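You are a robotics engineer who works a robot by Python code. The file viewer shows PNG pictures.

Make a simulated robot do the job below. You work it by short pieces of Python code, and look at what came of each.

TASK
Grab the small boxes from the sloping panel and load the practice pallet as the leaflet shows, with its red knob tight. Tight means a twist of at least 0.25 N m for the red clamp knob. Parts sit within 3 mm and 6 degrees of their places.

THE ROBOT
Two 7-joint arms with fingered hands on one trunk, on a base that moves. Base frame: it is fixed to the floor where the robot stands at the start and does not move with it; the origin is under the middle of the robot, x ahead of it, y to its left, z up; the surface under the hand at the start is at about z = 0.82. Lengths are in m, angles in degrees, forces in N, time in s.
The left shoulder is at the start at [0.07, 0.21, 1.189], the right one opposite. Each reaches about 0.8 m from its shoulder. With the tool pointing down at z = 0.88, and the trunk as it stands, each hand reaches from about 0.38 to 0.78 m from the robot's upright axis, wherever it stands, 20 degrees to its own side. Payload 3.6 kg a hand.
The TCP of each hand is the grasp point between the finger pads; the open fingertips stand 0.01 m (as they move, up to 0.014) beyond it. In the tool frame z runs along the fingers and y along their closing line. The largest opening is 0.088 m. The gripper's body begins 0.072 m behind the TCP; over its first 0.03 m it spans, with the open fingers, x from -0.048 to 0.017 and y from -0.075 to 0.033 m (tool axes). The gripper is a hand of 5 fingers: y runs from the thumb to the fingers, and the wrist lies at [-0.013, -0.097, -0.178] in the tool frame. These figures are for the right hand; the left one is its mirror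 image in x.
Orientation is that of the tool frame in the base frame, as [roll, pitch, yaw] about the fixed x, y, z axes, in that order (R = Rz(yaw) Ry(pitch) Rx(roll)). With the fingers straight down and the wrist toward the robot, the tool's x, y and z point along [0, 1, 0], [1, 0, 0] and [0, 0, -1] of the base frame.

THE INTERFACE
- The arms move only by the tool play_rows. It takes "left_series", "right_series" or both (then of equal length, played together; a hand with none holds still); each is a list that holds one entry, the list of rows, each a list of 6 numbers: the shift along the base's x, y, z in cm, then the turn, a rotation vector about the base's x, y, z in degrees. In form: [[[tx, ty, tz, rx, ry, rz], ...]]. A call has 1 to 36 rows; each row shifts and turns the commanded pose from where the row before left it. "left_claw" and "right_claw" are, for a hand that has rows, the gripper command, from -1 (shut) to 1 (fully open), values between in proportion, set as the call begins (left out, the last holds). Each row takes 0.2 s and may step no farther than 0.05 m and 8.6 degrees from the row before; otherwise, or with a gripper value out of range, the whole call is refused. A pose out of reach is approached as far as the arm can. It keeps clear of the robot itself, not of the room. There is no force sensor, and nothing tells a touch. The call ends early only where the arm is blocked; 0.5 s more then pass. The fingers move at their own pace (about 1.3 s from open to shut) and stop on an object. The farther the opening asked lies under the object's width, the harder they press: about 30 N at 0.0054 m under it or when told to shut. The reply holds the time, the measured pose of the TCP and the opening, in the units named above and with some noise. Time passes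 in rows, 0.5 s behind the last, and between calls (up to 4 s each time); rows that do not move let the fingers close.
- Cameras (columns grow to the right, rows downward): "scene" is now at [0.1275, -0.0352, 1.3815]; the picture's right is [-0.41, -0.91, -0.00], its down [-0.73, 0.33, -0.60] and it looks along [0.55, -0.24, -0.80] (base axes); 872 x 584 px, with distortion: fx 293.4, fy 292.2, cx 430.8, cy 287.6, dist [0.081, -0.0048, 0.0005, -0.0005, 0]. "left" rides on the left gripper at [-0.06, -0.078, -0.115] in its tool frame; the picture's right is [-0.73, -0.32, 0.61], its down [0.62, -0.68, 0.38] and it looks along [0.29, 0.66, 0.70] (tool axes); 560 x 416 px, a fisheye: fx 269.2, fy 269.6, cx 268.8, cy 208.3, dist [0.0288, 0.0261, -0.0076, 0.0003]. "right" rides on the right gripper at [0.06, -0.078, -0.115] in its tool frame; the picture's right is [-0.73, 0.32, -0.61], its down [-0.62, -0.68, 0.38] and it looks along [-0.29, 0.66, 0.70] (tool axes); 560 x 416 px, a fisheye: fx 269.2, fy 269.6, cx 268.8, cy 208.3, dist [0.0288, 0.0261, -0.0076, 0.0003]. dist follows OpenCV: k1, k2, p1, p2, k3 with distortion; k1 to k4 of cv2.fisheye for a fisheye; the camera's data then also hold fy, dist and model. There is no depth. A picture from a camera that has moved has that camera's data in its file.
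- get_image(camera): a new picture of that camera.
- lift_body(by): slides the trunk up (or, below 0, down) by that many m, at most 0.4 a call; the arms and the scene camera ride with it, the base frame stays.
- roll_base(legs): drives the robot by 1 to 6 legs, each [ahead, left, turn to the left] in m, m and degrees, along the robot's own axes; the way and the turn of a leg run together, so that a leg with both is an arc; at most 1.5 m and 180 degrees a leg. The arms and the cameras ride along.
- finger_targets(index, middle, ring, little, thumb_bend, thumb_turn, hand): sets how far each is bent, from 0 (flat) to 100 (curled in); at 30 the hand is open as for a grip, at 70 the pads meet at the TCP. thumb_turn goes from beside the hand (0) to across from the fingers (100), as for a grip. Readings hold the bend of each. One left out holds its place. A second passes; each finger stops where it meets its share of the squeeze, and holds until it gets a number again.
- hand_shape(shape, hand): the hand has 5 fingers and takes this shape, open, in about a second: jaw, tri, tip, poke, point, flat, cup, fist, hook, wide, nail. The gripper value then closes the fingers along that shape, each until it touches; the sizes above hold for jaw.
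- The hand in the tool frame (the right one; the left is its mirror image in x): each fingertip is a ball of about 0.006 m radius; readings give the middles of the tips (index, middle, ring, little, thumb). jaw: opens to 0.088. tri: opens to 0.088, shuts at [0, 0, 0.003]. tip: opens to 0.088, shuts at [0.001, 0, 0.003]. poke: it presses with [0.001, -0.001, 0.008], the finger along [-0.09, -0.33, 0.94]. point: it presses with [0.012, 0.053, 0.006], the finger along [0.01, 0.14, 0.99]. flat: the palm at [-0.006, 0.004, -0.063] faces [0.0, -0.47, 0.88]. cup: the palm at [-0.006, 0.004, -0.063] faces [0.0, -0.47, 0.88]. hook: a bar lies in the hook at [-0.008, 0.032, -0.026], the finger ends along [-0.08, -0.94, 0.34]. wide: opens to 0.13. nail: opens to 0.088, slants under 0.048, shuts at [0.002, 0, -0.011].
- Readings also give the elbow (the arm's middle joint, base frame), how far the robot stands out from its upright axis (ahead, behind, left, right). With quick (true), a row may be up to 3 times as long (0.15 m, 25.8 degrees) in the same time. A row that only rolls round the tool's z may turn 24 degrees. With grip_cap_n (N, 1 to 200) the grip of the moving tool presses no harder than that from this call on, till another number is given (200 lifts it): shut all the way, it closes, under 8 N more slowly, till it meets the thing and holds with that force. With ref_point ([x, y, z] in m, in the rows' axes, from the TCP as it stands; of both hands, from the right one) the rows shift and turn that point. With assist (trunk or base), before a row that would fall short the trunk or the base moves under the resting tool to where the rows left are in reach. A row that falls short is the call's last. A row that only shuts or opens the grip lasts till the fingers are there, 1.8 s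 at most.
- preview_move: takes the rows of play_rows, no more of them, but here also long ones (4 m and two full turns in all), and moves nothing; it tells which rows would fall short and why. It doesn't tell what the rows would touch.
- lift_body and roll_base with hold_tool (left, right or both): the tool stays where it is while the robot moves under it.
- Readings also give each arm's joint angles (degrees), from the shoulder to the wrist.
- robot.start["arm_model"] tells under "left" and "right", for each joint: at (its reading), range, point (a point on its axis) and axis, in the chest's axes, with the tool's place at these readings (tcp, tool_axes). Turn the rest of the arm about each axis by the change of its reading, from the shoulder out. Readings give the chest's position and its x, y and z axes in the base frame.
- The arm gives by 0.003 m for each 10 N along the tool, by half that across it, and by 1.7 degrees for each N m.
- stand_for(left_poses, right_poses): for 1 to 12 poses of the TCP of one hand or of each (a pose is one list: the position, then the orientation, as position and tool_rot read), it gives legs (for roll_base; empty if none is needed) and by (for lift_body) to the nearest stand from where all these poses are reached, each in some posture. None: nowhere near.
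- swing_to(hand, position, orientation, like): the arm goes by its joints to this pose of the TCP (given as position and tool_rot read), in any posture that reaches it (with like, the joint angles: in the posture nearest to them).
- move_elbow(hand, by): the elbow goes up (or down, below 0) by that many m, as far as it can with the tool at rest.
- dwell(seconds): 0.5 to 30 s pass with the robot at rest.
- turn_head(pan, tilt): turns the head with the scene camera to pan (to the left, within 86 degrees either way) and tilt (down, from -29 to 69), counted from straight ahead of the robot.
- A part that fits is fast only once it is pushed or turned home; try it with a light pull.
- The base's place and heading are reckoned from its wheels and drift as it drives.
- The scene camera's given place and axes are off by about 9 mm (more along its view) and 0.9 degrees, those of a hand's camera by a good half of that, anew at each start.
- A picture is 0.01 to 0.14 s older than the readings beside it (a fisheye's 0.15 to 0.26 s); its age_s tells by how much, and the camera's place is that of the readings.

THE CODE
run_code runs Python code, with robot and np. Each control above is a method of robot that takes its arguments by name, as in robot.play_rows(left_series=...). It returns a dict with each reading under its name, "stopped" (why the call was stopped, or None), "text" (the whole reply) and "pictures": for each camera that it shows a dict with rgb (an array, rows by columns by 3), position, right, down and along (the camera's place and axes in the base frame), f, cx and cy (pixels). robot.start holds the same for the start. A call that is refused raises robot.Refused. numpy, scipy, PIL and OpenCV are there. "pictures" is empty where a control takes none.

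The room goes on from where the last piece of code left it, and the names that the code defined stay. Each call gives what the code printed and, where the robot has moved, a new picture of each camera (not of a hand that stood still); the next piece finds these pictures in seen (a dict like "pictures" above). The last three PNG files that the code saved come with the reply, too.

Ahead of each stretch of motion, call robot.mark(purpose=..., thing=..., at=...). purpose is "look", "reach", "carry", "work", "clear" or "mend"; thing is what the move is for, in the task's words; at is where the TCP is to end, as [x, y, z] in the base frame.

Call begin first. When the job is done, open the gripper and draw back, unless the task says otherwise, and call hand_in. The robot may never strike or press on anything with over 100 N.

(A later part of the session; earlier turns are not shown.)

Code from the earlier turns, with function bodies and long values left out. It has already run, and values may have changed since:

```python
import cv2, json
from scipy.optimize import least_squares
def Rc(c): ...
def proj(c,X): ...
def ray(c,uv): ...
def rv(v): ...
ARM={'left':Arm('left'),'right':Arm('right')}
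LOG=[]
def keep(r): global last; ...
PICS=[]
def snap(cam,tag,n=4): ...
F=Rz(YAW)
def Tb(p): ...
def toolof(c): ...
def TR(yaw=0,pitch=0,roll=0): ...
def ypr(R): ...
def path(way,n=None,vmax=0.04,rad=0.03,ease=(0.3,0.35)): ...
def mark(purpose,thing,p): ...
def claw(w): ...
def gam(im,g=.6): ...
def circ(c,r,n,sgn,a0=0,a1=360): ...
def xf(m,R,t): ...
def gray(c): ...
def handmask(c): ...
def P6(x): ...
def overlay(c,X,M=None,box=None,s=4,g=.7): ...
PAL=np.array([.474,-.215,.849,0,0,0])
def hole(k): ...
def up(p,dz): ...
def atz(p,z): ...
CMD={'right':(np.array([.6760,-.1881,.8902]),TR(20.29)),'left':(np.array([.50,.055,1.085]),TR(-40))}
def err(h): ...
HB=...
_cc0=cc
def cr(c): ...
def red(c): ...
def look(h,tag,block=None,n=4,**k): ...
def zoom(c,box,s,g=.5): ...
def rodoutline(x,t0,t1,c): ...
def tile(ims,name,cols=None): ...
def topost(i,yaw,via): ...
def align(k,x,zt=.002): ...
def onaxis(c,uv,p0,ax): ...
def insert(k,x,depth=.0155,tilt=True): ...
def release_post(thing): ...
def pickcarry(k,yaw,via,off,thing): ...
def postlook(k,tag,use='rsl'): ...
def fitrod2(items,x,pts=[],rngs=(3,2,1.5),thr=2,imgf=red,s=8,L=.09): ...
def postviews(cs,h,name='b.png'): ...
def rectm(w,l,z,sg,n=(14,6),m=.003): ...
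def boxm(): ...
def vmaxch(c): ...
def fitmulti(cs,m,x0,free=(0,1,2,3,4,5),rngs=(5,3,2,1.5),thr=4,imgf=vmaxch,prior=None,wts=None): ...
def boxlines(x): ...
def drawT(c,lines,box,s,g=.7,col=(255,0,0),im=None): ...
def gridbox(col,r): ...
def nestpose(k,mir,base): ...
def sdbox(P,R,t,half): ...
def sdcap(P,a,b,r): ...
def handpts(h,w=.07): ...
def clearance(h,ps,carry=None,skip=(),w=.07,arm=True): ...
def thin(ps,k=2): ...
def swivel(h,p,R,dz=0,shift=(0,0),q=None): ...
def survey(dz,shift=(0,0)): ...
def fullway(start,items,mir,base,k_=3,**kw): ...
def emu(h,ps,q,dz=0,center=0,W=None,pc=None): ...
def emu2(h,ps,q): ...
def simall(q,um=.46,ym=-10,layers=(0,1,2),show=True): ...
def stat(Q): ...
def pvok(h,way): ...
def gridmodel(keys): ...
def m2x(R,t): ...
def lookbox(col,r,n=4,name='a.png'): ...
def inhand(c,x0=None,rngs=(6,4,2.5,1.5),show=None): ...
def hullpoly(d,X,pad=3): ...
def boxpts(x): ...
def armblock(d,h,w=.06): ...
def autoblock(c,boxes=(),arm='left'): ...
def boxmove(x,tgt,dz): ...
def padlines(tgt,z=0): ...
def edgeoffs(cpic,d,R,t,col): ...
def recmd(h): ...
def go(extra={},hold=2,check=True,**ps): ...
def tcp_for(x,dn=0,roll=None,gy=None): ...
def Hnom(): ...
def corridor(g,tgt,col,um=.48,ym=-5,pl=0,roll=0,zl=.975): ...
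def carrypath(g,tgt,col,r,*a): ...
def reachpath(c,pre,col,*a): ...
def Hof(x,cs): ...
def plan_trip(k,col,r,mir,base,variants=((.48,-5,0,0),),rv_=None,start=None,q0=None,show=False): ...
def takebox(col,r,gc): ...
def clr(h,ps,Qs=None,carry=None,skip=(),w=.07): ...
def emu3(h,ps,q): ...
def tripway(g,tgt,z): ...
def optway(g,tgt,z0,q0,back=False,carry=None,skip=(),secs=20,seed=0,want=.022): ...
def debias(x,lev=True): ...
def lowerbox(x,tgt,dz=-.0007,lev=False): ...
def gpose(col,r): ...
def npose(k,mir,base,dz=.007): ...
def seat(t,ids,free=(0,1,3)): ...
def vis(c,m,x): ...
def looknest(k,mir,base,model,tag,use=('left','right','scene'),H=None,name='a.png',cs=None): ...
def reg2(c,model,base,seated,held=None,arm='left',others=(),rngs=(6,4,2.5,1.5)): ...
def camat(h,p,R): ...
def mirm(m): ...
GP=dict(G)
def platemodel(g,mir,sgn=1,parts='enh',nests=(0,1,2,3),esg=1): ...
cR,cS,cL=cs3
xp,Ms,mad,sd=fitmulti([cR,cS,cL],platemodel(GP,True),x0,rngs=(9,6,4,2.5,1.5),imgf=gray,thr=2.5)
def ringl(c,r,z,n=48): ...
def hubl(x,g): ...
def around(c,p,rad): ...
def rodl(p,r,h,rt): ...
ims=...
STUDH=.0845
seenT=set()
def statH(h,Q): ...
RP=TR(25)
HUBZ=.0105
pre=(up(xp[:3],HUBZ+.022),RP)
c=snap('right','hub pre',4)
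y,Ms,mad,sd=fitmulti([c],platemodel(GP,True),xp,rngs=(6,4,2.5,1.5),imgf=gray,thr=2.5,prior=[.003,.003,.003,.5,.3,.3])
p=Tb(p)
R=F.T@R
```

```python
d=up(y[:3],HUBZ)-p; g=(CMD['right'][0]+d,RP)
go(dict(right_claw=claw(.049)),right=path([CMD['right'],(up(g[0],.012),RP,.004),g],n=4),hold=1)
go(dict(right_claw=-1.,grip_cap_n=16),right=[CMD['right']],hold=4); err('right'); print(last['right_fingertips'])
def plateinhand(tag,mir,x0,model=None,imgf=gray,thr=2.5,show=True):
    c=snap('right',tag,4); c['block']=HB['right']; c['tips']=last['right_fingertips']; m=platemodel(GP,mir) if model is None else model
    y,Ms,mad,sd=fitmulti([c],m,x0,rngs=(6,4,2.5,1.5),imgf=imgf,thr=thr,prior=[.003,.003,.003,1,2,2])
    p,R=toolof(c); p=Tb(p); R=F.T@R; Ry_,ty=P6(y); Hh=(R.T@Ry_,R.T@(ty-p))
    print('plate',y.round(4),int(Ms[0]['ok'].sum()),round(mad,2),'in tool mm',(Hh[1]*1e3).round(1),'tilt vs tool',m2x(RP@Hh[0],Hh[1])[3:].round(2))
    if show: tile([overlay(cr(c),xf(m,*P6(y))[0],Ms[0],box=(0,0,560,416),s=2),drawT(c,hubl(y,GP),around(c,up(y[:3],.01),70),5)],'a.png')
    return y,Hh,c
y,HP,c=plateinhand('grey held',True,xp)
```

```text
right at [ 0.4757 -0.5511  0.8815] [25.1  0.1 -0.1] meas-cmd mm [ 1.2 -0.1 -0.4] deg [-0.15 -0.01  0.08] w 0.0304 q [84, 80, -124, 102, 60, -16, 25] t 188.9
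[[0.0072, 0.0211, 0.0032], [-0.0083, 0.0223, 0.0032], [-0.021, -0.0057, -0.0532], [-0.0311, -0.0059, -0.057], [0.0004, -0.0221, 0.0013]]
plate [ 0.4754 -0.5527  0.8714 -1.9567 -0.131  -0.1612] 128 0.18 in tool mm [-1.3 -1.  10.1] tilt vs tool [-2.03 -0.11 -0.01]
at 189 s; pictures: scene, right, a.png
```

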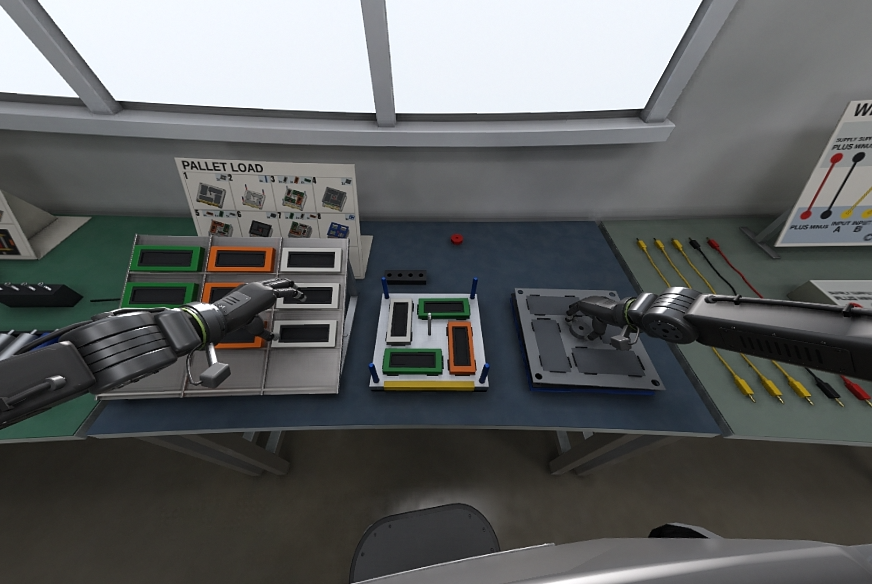

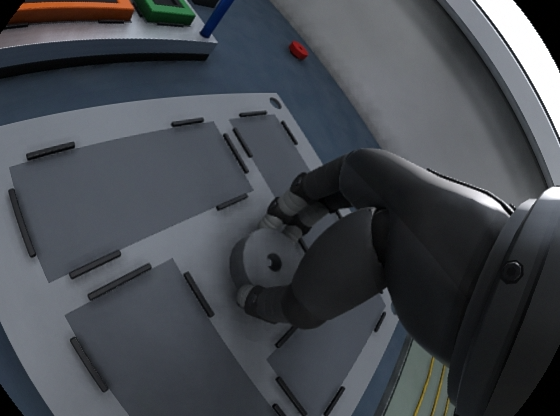

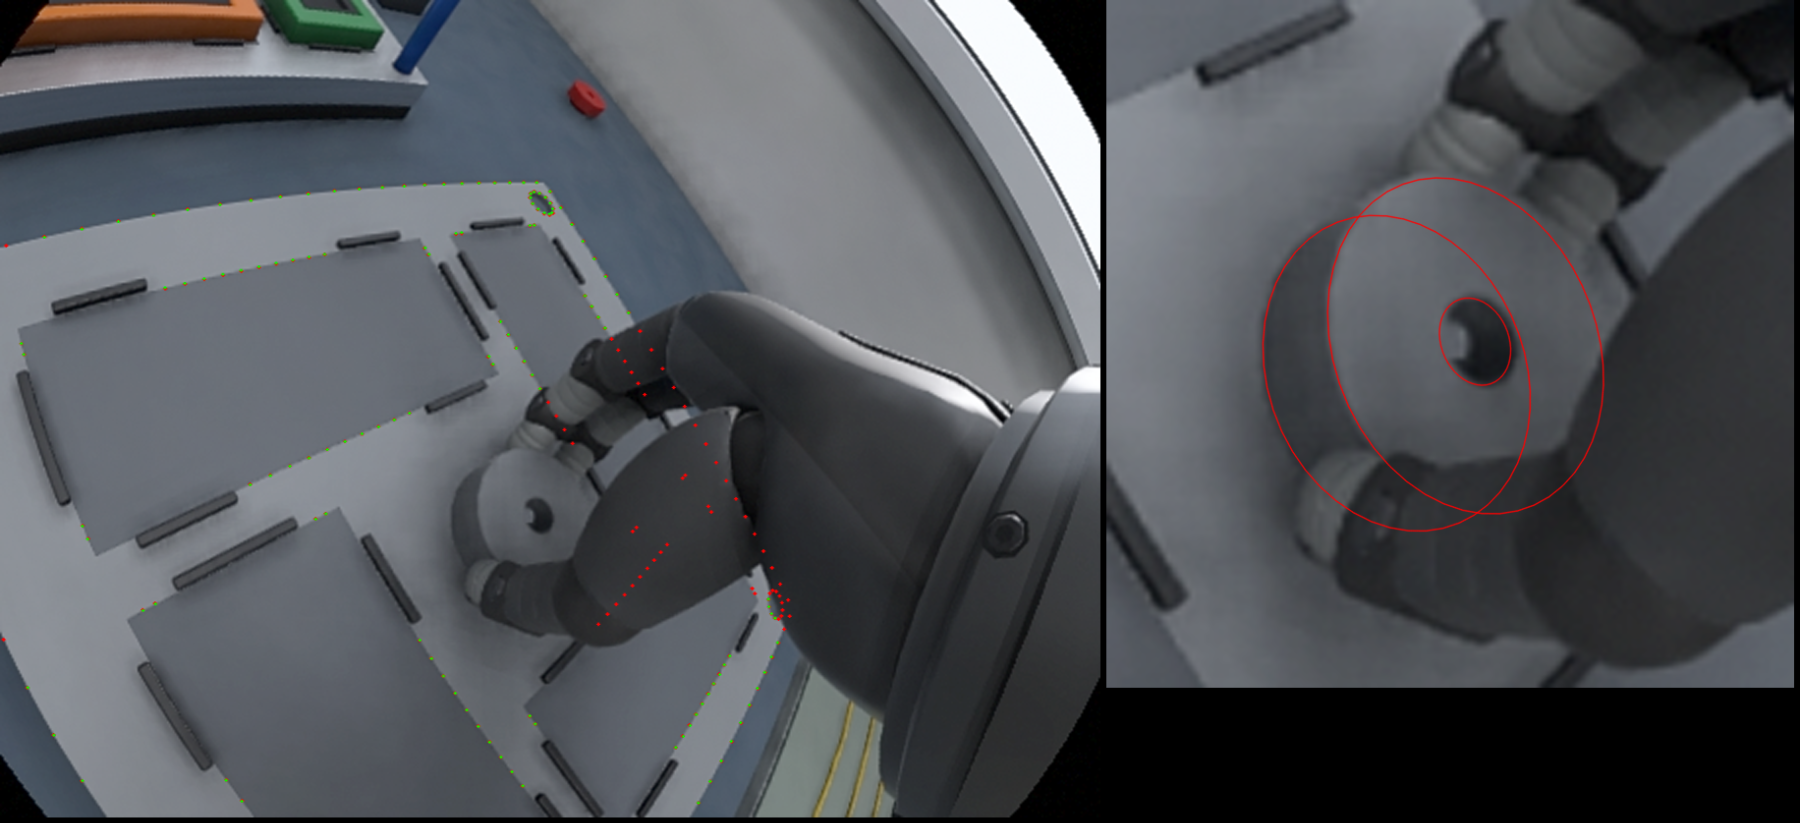

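```python
c0=CMD['right']; mark('carry','grey plate',atz(PAL[:3],.879))
go(right=path([c0,(up(c0[0],.06),c0[1])],n=8,ease=(.5,.3))); err('right')
def platex(HP,cmd=None):
    p,R=CMD['right'] if cmd is None else cmd; return m2x(R@HP[0],p+R@HP[1])
y,HP,c=plateinhand('grey lifted',True,platex(HP))
```

```text
right at [ 0.4756 -0.5513  0.9409] [25.1  0.1 -0. ] meas-cmd mm [ 1.  -0.4 -1.1] deg [-0.05  0.03  0.07] w 0.0291 q [91, 87, -120, 109, 71, -27, 14] t 191.1
plate [ 0.4756 -0.553   0.9304 -2.386   0.6888  0.9285] 135 0.2 in tool mm [-1.5 -0.6 10.4] tilt vs tool [-2.46  0.66  0.98]
at 191 s; pictures: scene, right, a.png
```

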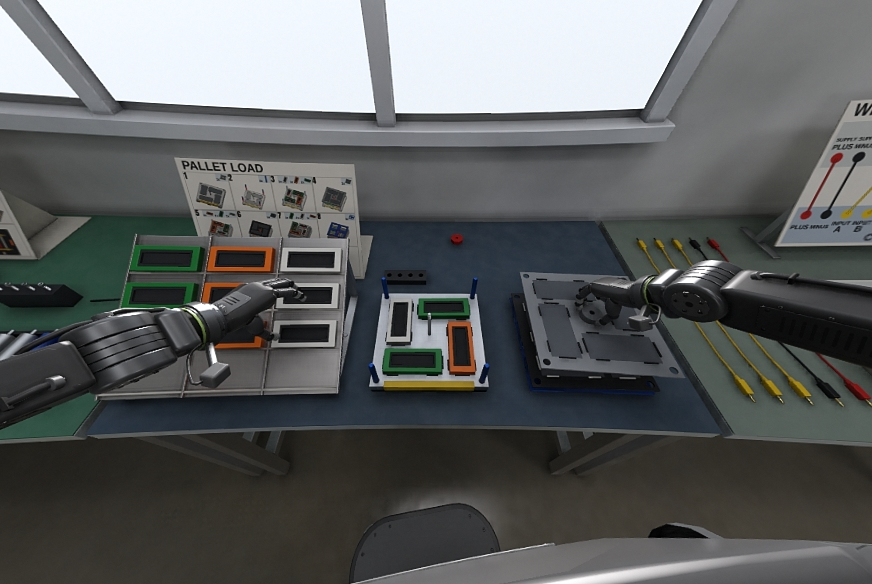

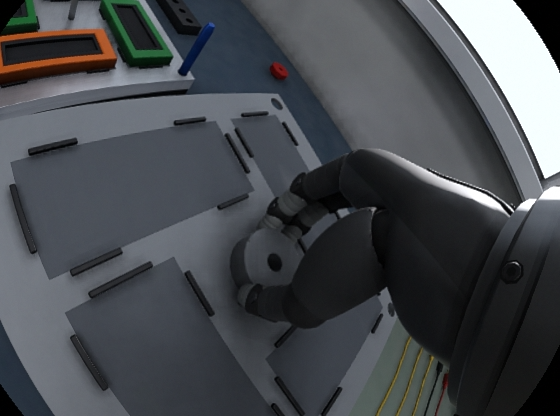

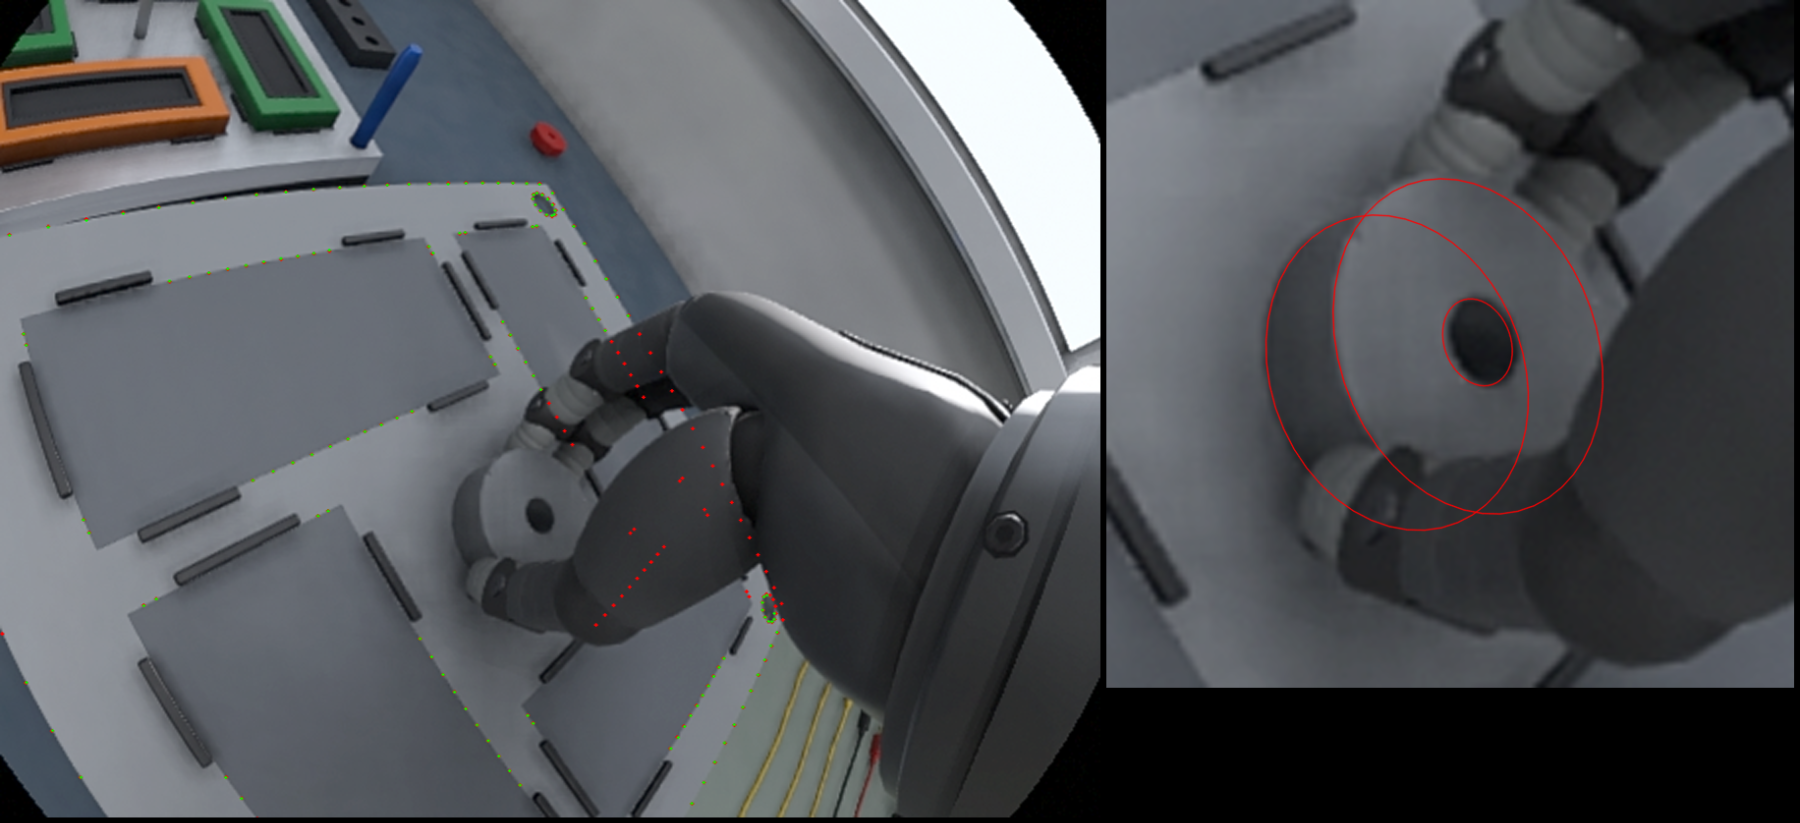

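```python
def toolfor(x,HP):
    R,t=P6(x); Rt=R@HP[0].T; return t-Rt@HP[1],Rt
def regstatic(c,ref,block=()):
    d0=cr(ref); a=cv2.cvtColor(gam(ref['rgb'],.7),cv2.COLOR_RGB2GRAY); b=cv2.cvtColor(gam(c['rgb'],.7),cv2.COLOR_RGB2GRAY)
    k=dict(ref); k['block']=list(HB.get(c['cam'],[]))+list(block); mk=cv2.erode(handmask(k),np.ones((13,13),np.uint8))
    a=cv2.GaussianBlur(a,(0,0),.8); b=cv2.GaussianBlur(b,(0,0),.8); b=np.clip(b*(np.median(a[mk>0])/np.median(b[mk>0])),0,255).astype(np.uint8)
    p0=cv2.goodFeaturesToTrack(a,500,.02,6,mask=mk); p1,st,e=cv2.calcOpticalFlowPyrLK(a,b,p0,None,winSize=(13,13),maxLevel=1)
    ok=(st[:,0]>0)&(e[:,0]<max(4,np.percentile(e[st>0],60))); p0=p0[ok,0].astype(float); p1=p1[ok,0].astype(float)
    r=ray(d0,p0); o=d0['position']; s=np.where(r[:,2]<-.15,(.83-o[2])/np.minimum(r[:,2],-.15),1.2)
    Rp,tp=P6(gridbox('o',0)); n=Rp[:,2]; sp=((tp-o)@n)/(r@n); L=(o+sp[:,None]*r-tp)@Rp; inp=(sp>0)&(abs(L[:,0]-.1225)<.165)&(abs(L[:,1])<.225)
    X=o+np.where(inp,sp,s)[:,None]*r; R0=Rc(d0)
    def cam(z):
        d=dict(c); d.pop('reg',None); R=R0@rv(z[3:]*.002).T; d.update(position=o+z[:3]*.001,right=R[0],down=R[1],along=R[2]); return d
    f=lambda z:np.r_[(proj(cam(z),X)-p1).ravel(),z*.15]
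    s_=least_squares(f,np.zeros(6),loss='cauchy',f_scale=.15); c['reg']=cam(s_.x)
    print('static',c['id'],c['cam'],len(X),'shift mm',s_.x[:3].round(2),'deg',np.degrees(s_.x[3:]*.002).round(3),'mad',round(1.48*np.median(np.abs(s_.fun)),2))
def platehull(c,x,z=(.015,-.1),m=.135):
    R,t=P6(x); P=np.vstack([np.linspace([a*m,b*m,zz],[-b*m,a*m,zz],6) for a,b in ((1,1),(1,-1),(-1,1),(-1,-1)) for zz in z]); return hullpoly(_cc0(c),P@R.T+t)
REFL,REFS=cL,cS
def lookplate(tag,mir,HP,model=None,imgf=gray,thr=2.5,cs=None,tgt=None):
    x0=platex(HP); m=platemodel(GP,mir) if model is None else model
    cs=[snap(k,tag,5) for k in ('left','scene','right')] if cs is None else cs
    for c,ref in zip(cs[:2],(REFL,REFS)):
        ab=armblock(_cc0(c),'right'); regstatic(c,ref,ab+[platehull(c,x0),platehull(c,xp)]+(armblock(_cc0(c),'left') if c['cam']=='scene' else []))
        c['block']=list(HB.get(c['cam'],[]))+ab+[hullpoly(cr(c),np.vstack([circ(up(x0[:3],z),.024,10,1)[0] for z in (0,.06)]))]
    x,Ms,mad,sd=fitmulti(cs[:2],m,x0,rngs=(5,3,2,1.5),imgf=imgf,thr=thr); f=np.array([1e3,1e3,1e3,1,1,1]); ref=np.r_[PAL,0,0][:6]
    print('plate-pallet',((x-ref)*f).round(2),'sd',(sd*f).round(2),[int(M['ok'].sum()) for M in Ms],round(mad,2))
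    for c in cs[:2]:
        y,M_,mad_,sd_=fitmulti([c],m,x,rngs=(2,1.5),imgf=imgf,thr=thr,prior=[.003,.003,.0003,3,.1,.1]); print('   ',c['cam'],'alone',((y-ref)*f).round(2))
    c=cs[2]; c['block']=HB['right']; c.pop('reg',None); y,M3,mad3,sd3=fitmulti([c],m,x0,rngs=(6,4,2.5,1.5),imgf=imgf,thr=thr,prior=[.003,.003,.003,1,2,2])
    p,R=toolof(c); p=Tb(p); R=F.T@R; Ry_,ty=P6(y); Hh=(R.T@Ry_,R.T@(ty-p)); print('    right (by readings)',((y-ref)*f).round(2),'in tool',(Hh[1]*1e3).round(1),m2x(RP@Hh[0],Hh[1])[3:].round(2))
    X=xf(m,*P6(x))[0]; tile([overlay(cr(k),X,M,s=s) for k,M,s in zip(cs,Ms,(4,5))],'a.png'); return x,Hh,cs
xt=np.r_[PAL[:2],PAL[2]+STUDH+.003+.008,PAL[3],0,0]; tg=toolfor(xt,HP); c0=CMD['right']; print(tg[0],ypr(tg[1]))
pr=path([c0,(np.array([c0[0][0],c0[0][1]+.05,.982]),c0[1],.04),(np.array([tg[0][0],tg[0][1]-.012,.978]),tg[1],.015),tg],vmax=.032,ease=(.3,.4))
Q=emu3('right',pr,last['right_joint angles']); print(len(pr),statH('right',Q),[ (round(p[1],3),round(p[2],3)) for p,R in pr])
go(right=pr,hold=3); err('right')
x,HP,cs=lookplate('grey above',True,HP)
```

```text
[ 0.4776 -0.2106  0.9564] [27.2781 -0.1323 -1.1777]
17 margin 22(j4) travel 229 maxstep 8 [(np.float64(-0.551), np.float64(0.942)), (np.float64(-0.547), np.float64(0.945)), (np.float64(-0.536), np.float64(0.954)), (np.float64(-0.518), np.float64(0.967)), (np.float64(-0.494), np.float64(0.977)), (np.float64(-0.465), np.float64(0.981)), (np.float64(-0.434), np.float64(0.981)), (np.float64(-0.403), np.float64(0.981)), (np.float64(-0.372), np.float64(0.98)), (np.float64(-0.342), np.float64(0.98)), (np.float64(-0.311), np.float64(0.979)), (np.float64(-0.281), np.float64(0.979)), (np.float64(-0.253), np.float64(0.978)), (np.float64(-0.231), np.float64(0.977)), (np.float64(-0.218), np.float64(0.969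)), (np.float64(-0.212), np.float64(0.96)), (np.float64(-0.211), np.float64(0.956))]
right at [ 0.4798 -0.21    0.957 ] [27.3 -0.3 -1.2] meas-cmd mm [2.2 0.6 0.6] deg [ 0.05 -0.18  0.01] w 0.0292 q [83, 36, -107, 113, 38, -60, 76] t 195.7
static 146 left 52 shift mm [ 0.28 -0.02 -0.64] deg [-0.053  0.039  0.011] mad 0.12
static 147 scene 210 shift mm [ 2.78  0.75 -2.29] deg [-0.035  0.237  0.027] mad 0.17
plate-pallet [ 1.6  -0.34 94.3  -0.59 -0.32  0.2 ] sd [0.06 0.06 0.06 0.03 0.03 0.03] [181, 160] 0.21
    left alone [ 1.03  0.41 94.76 -0.66 -0.2   0.34]
    scene alone [ 1.54 -0.45 94.54 -0.58 -0.05  0.17]
    right (by readings) [ 2.42  0.29 96.07 -0.71 -0.28  0.07] in tool [-1.8 -0.6 10.5] [-3.18  0.58  1.  ]
at 196 s; pictures: scene, right, a.png
```

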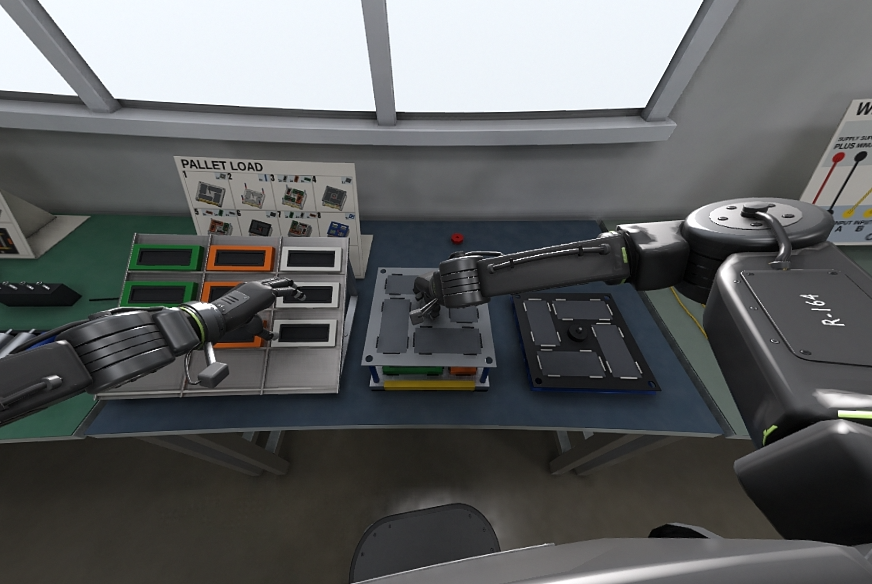

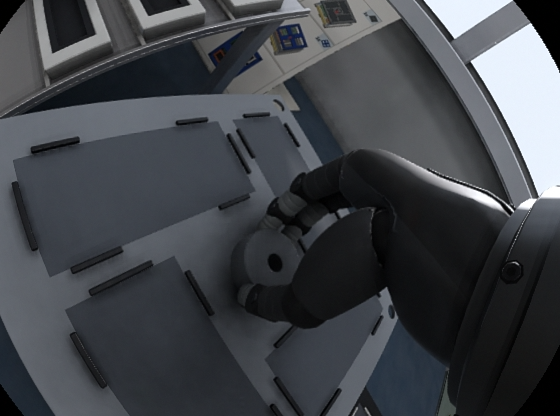

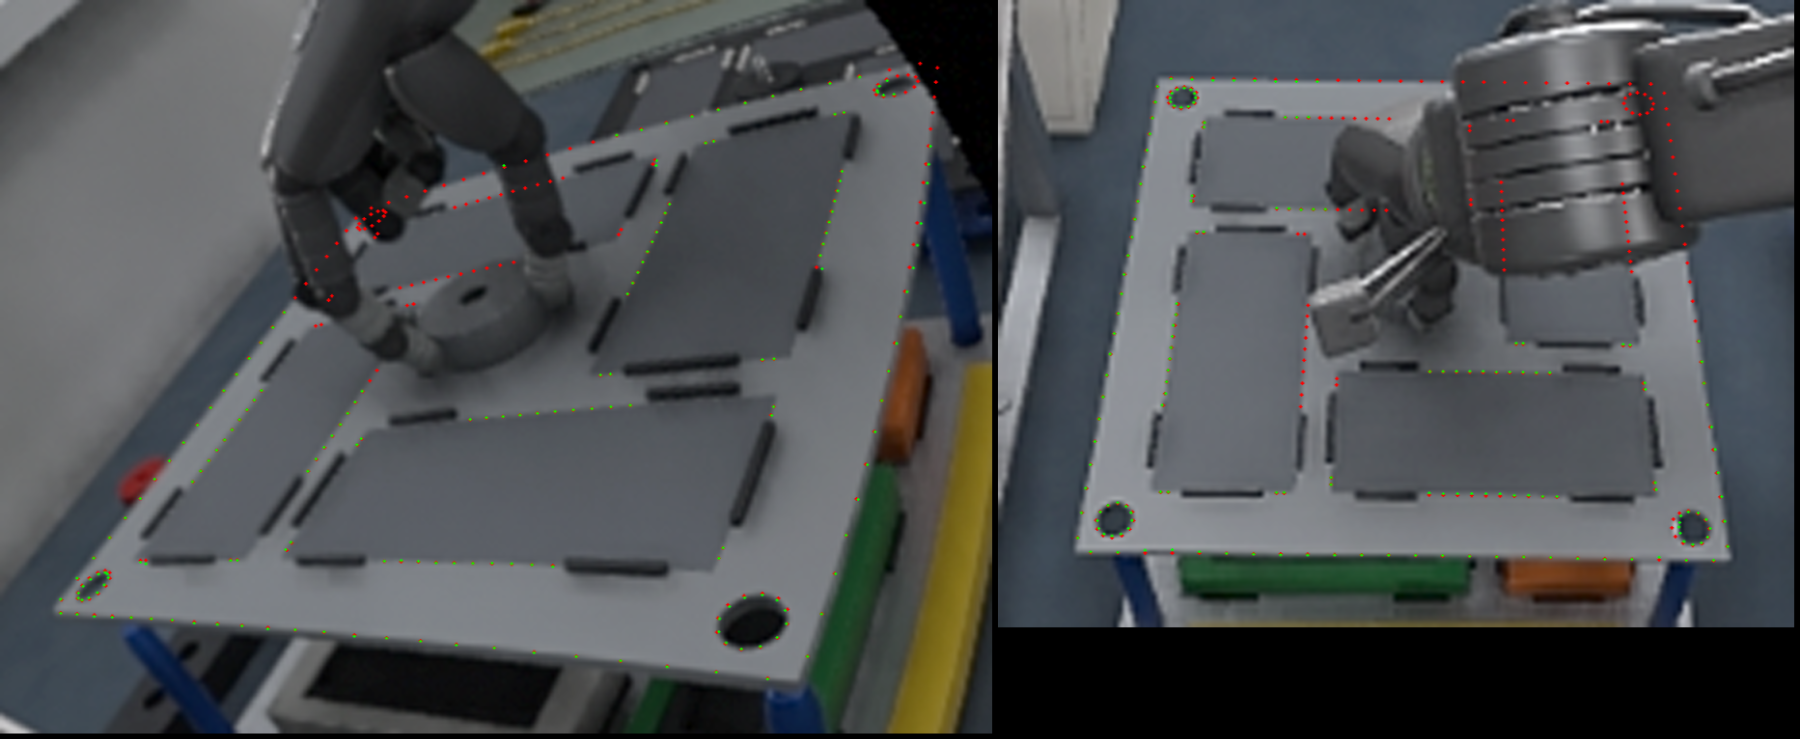

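```python
def platemove(x,z,yaw=0.):
    R1_,t1=P6(x); R2_,t2=P6(np.r_[PAL[:2],PAL[2]+z,PAL[3]+yaw,0,0]); Q=R2_@R1_.T; p,R=CMD['right']; return (Q@(p-t1)+t2,Q@R)
xx=x.copy(); xx[0]-=.0002; xx[1]+=.0003
t1=platemove(xx,.084,.1); print((t1[0]-CMD['right'][0])*1e3,ypr(t1[1])); mid=(atz(t1[0],CMD['right'][0][2]-.003),t1[1])
go(right=[CMD['right'],mid]+path([mid,t1],n=3)[1:]); err('right')
x,HP,cs=lookplate('grey stud',True,HP)
```

```text
[ -1.3565   0.0643 -10.301 ] [27.966   0.2435 -1.2088]
right at [ 0.4761 -0.2108  0.9472] [27.8  0.4 -0.9] meas-cmd mm [-0.2 -0.3  1.1] deg [ 0.18  0.25 -0.16] w 0.0291 q [82, 36, -107, 113, 37, -59, 76] t 196.9
static 149 left 54 shift mm [ 0.25  0.05 -0.58] deg [-0.063  0.035 -0.012] mad 0.13
static 150 scene 239 shift mm [ 2.68  1.01 -2.68] deg [-0.04   0.219  0.016] mad 0.14
plate-pallet [-0.82 -1.57 85.18  1.06  0.68  0.15] sd [0.04 0.05 0.04 0.02 0.02 0.02] [183, 158] 0.16
    left alone [-0.86 -1.6  85.18  1.05  0.66  0.15]
    scene alone [-0.48 -1.49 84.77  1.05  0.73  0.12]
    right (by readings) [-1.45 -1.   86.44  1.01  0.73 -0.13] in tool [-2.3 -0.8 10.3] [-1.98  0.82  0.88]
at 197 s; pictures: scene, right, a.png
```

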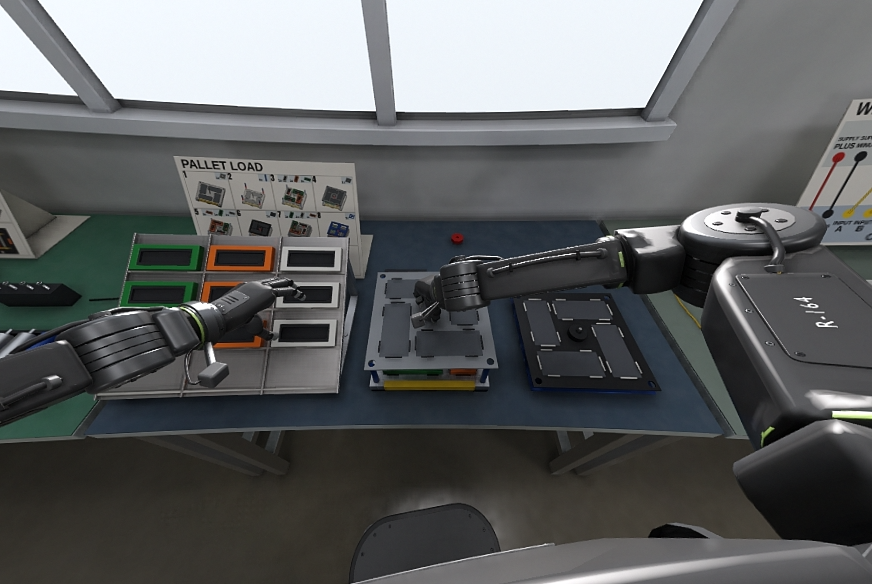

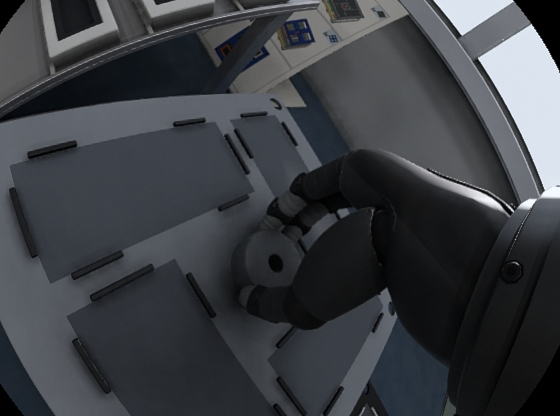

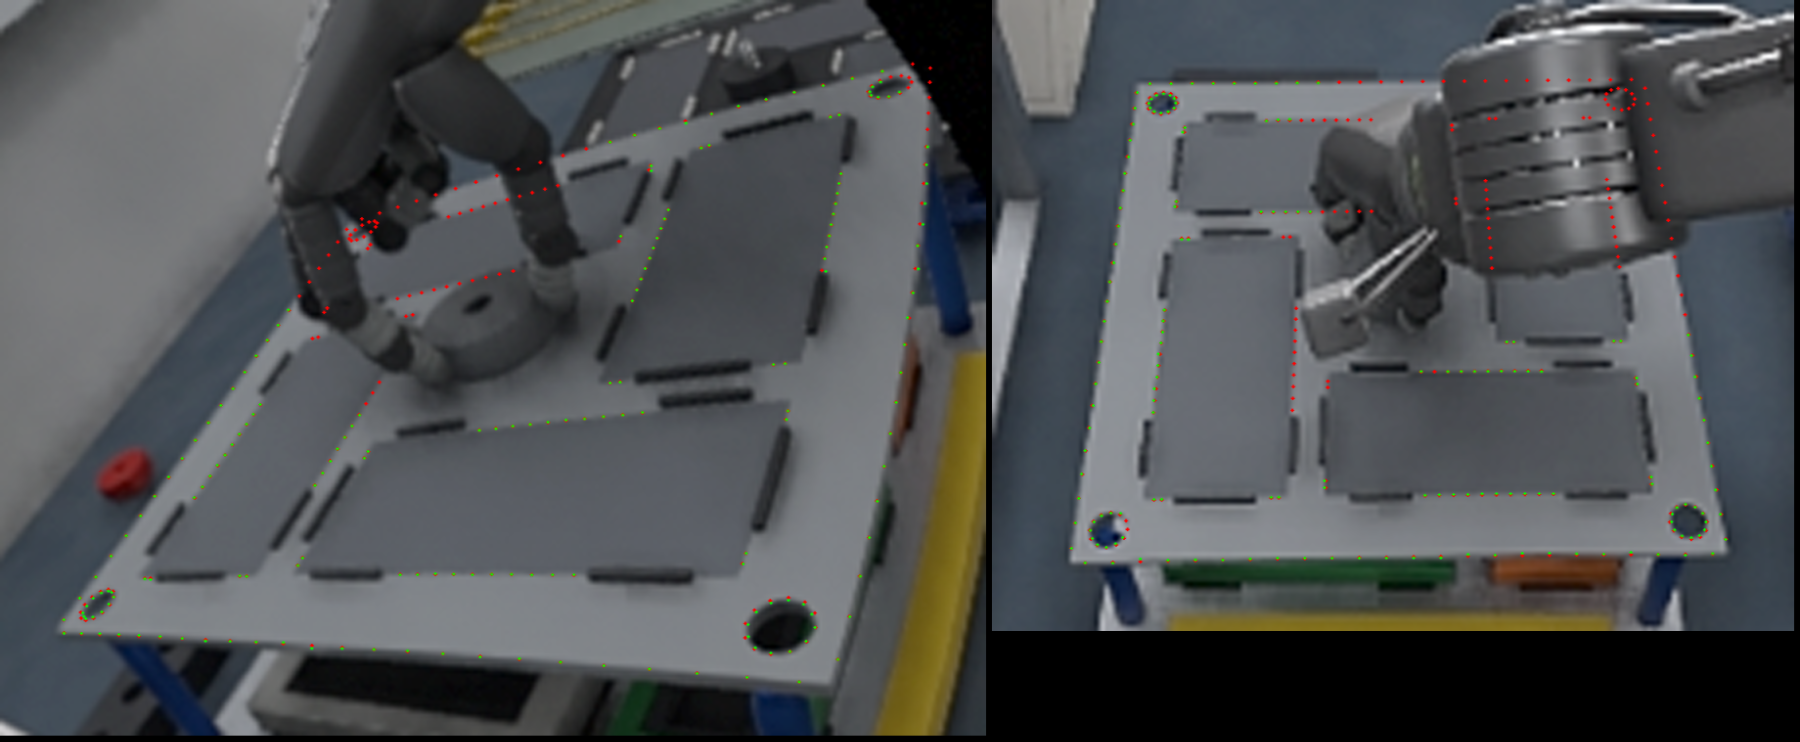

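```python
xx=x.copy(); xx[3]-=.35; xx[4]*=.7
t1=platemove(xx,.0805); print((t1[0]-CMD['right'][0])*1e3,ypr(t1[1])); mid=(atz(t1[0],CMD['right'][0][2]-.0005),t1[1])
go(right=path([CMD['right'],mid],n=2)+path([mid,t1],n=2)[1:],hold=3); err('right')
x,HP,cs=lookplate('grey stud2',True,HP)
```

```text
[ 0.7761  1.6079 -4.7004] [27.2585 -0.1054 -1.5701]
right at [ 0.4777 -0.2091  0.9426] [27.2 -0.2 -1.8] meas-cmd mm [ 0.6 -0.2  1.2] deg [-0.16 -0.14 -0.04] w 0.0287 q [81, 36, -107, 112, 35, -60, 77] t 198.4
static 152 left 55 shift mm [ 0.27 -0.05 -0.62] deg [-0.046  0.031  0.006] mad 0.13
static 153 scene 240 shift mm [ 2.72  1.05 -2.65] deg [-0.042  0.219  0.021] mad 0.14
plate-pallet [ 0.15 -0.16 79.91 -0.01 -0.68 -0.04] sd [0.04 0.04 0.04 0.02 0.02 0.02] [183, 157] 0.16
    left alone [ 0.15 -0.34 79.82 -0.03 -0.72 -0.06]
    scene alone [ 0.34 -0.08 79.88 -0.02 -0.64 -0.09]
    right (by readings) [ 0.23  0.81 81.62 -0.09 -0.77 -0.47] in tool [-2.1 -0.8 10.6] [-2.5   0.19  1.04]
at 198 s; pictures: scene, right, a.png
```

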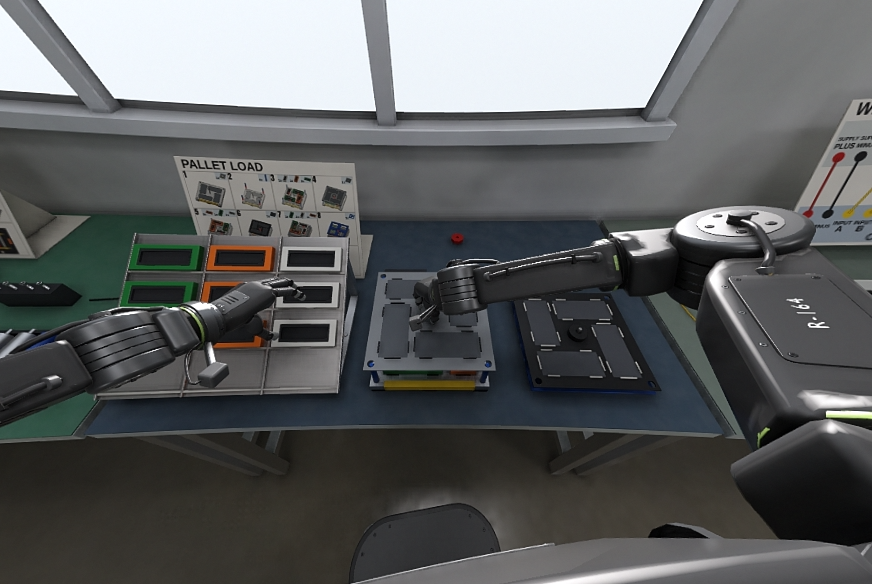

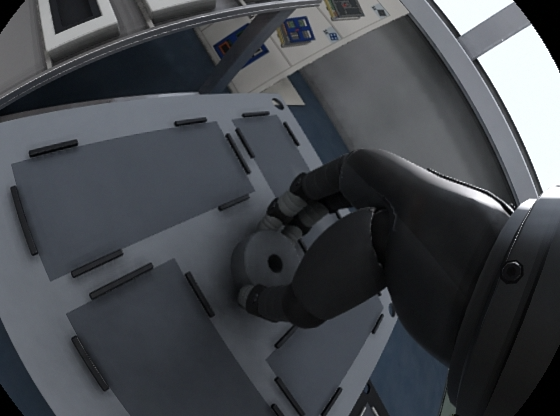

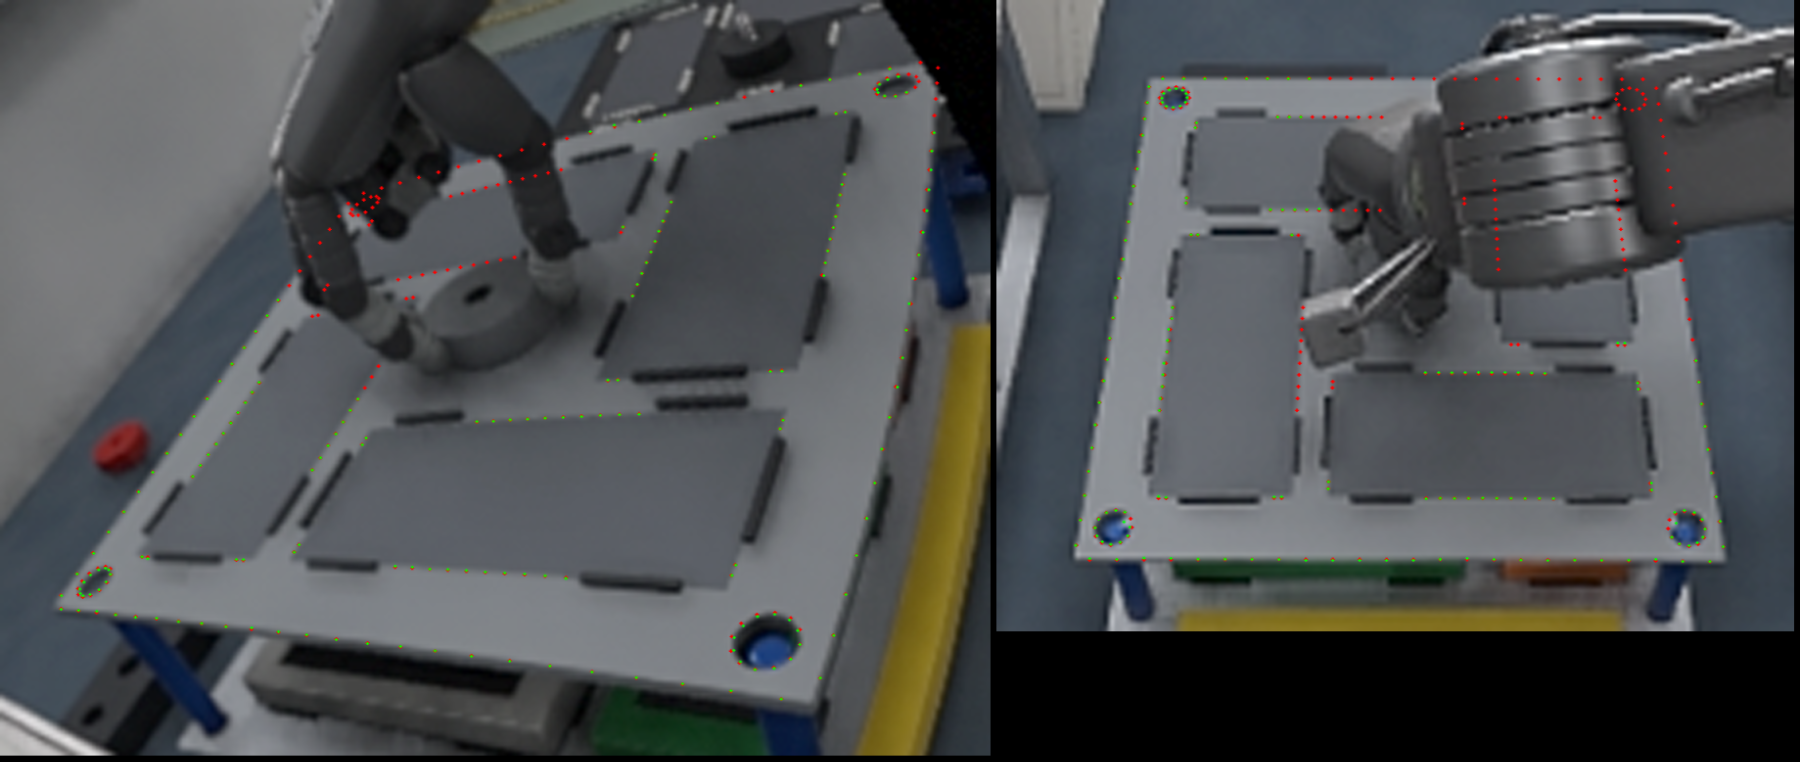

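```python
xx=x.copy(); xx[4]*=.5
t1=platemove(xx,.064); go(right=path([CMD['right'],t1],n=5)); err('right')
x,HP,cs=lookplate('grey posts',True,HP)
```

```text
right at [ 0.4763 -0.2089  0.9263] [27.4  0.3 -1.5] meas-cmd mm [-0.7 -0.2  0.8] deg [-0.12  0.06  0.09] w 0.0287 q [79, 35, -108, 111, 34, -59, 77] t 199.9
static 155 left 53 shift mm [ 0.52  0.08 -0.39] deg [-0.047  0.041 -0.   ] mad 0.12
static 156 scene 239 shift mm [ 2.77  1.13 -2.92] deg [-0.043  0.211  0.016] mad 0.14
plate-pallet [-0.69 -0.02 64.49  0.05 -0.23 -0.2 ] sd [0.04 0.05 0.05 0.02 0.02 0.02] [181, 156] 0.16
    left alone [-0.72 -0.11 64.46  0.04 -0.25 -0.21]
    scene alone [-0.48  0.02 64.44  0.07 -0.18 -0.23]
    right (by readings) [-1.18  0.82 65.46  0.05 -0.25 -0.39] in tool [-2.3 -0.8 10.4] [-2.5   0.17  1.06]
at 200 s; pictures: scene, right, a.png
```

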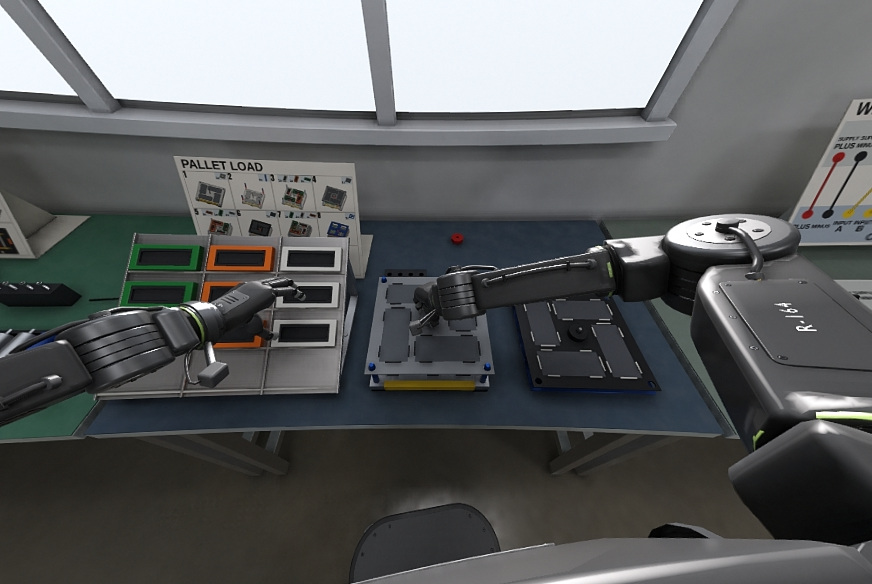

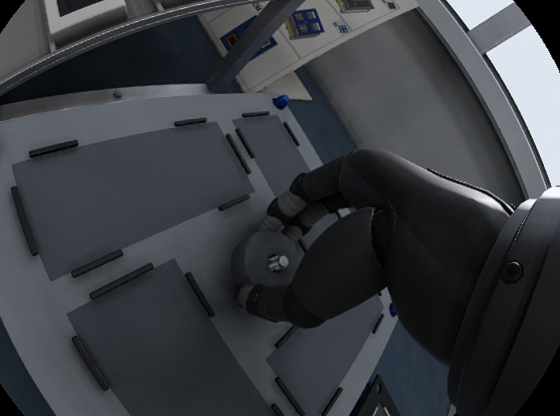

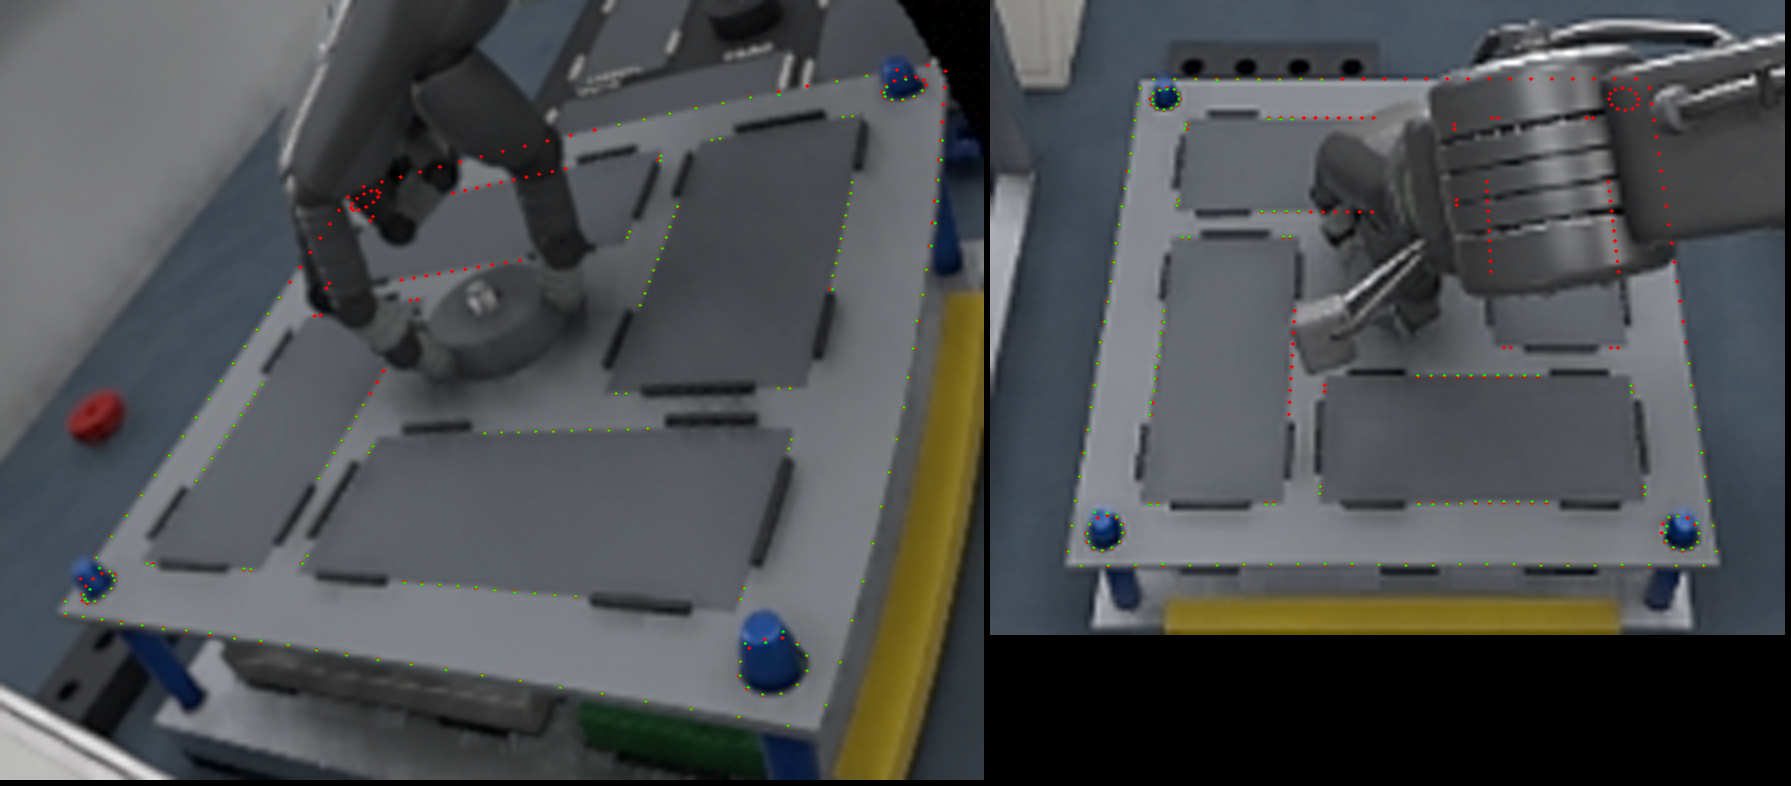

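```python
xx=x.copy(); xx[0]+=.0001
t1=platemove(xx,.0172); go(right=path([CMD['right'],t1],n=9,ease=(.25,.5))); err('right')
x,HP,cs=lookplate('grey down',True,HP)
```

```text
right at [ 0.4775 -0.2093  0.88  ] [27.3  0.2 -1.2] meas-cmd mm [-0.1 -0.6  1.8] deg [-0.04 -0.17  0.05] w 0.0288 q [73, 33, -109, 104, 28, -55, 78] t 202.2
static 158 left 56 shift mm [ 0.17  0.02 -0.41] deg [-0.045 -0.012  0.023] mad 0.11
static 159 scene 197 shift mm [ 1.25  1.12 -0.98] deg [-0.047  0.091  0.025] mad 0.19
plate-pallet [ 0.3   0.01 18.59 -0.12 -0.06  0.29] sd [0.04 0.05 0.05 0.02 0.02 0.02] [177, 150] 0.15
    left alone [ 0.33 -0.17 18.47 -0.14 -0.11  0.26]
    scene alone [ 0.42  0.1  18.55 -0.08  0.03  0.24]
    right (by readings) [-0.03  0.49 19.26 -0.21 -0.2  -0.17] in tool [-2.2 -0.8 10.3] [-2.67  0.23  1.  ]
at 202 s; pictures: scene, right, a.png
```

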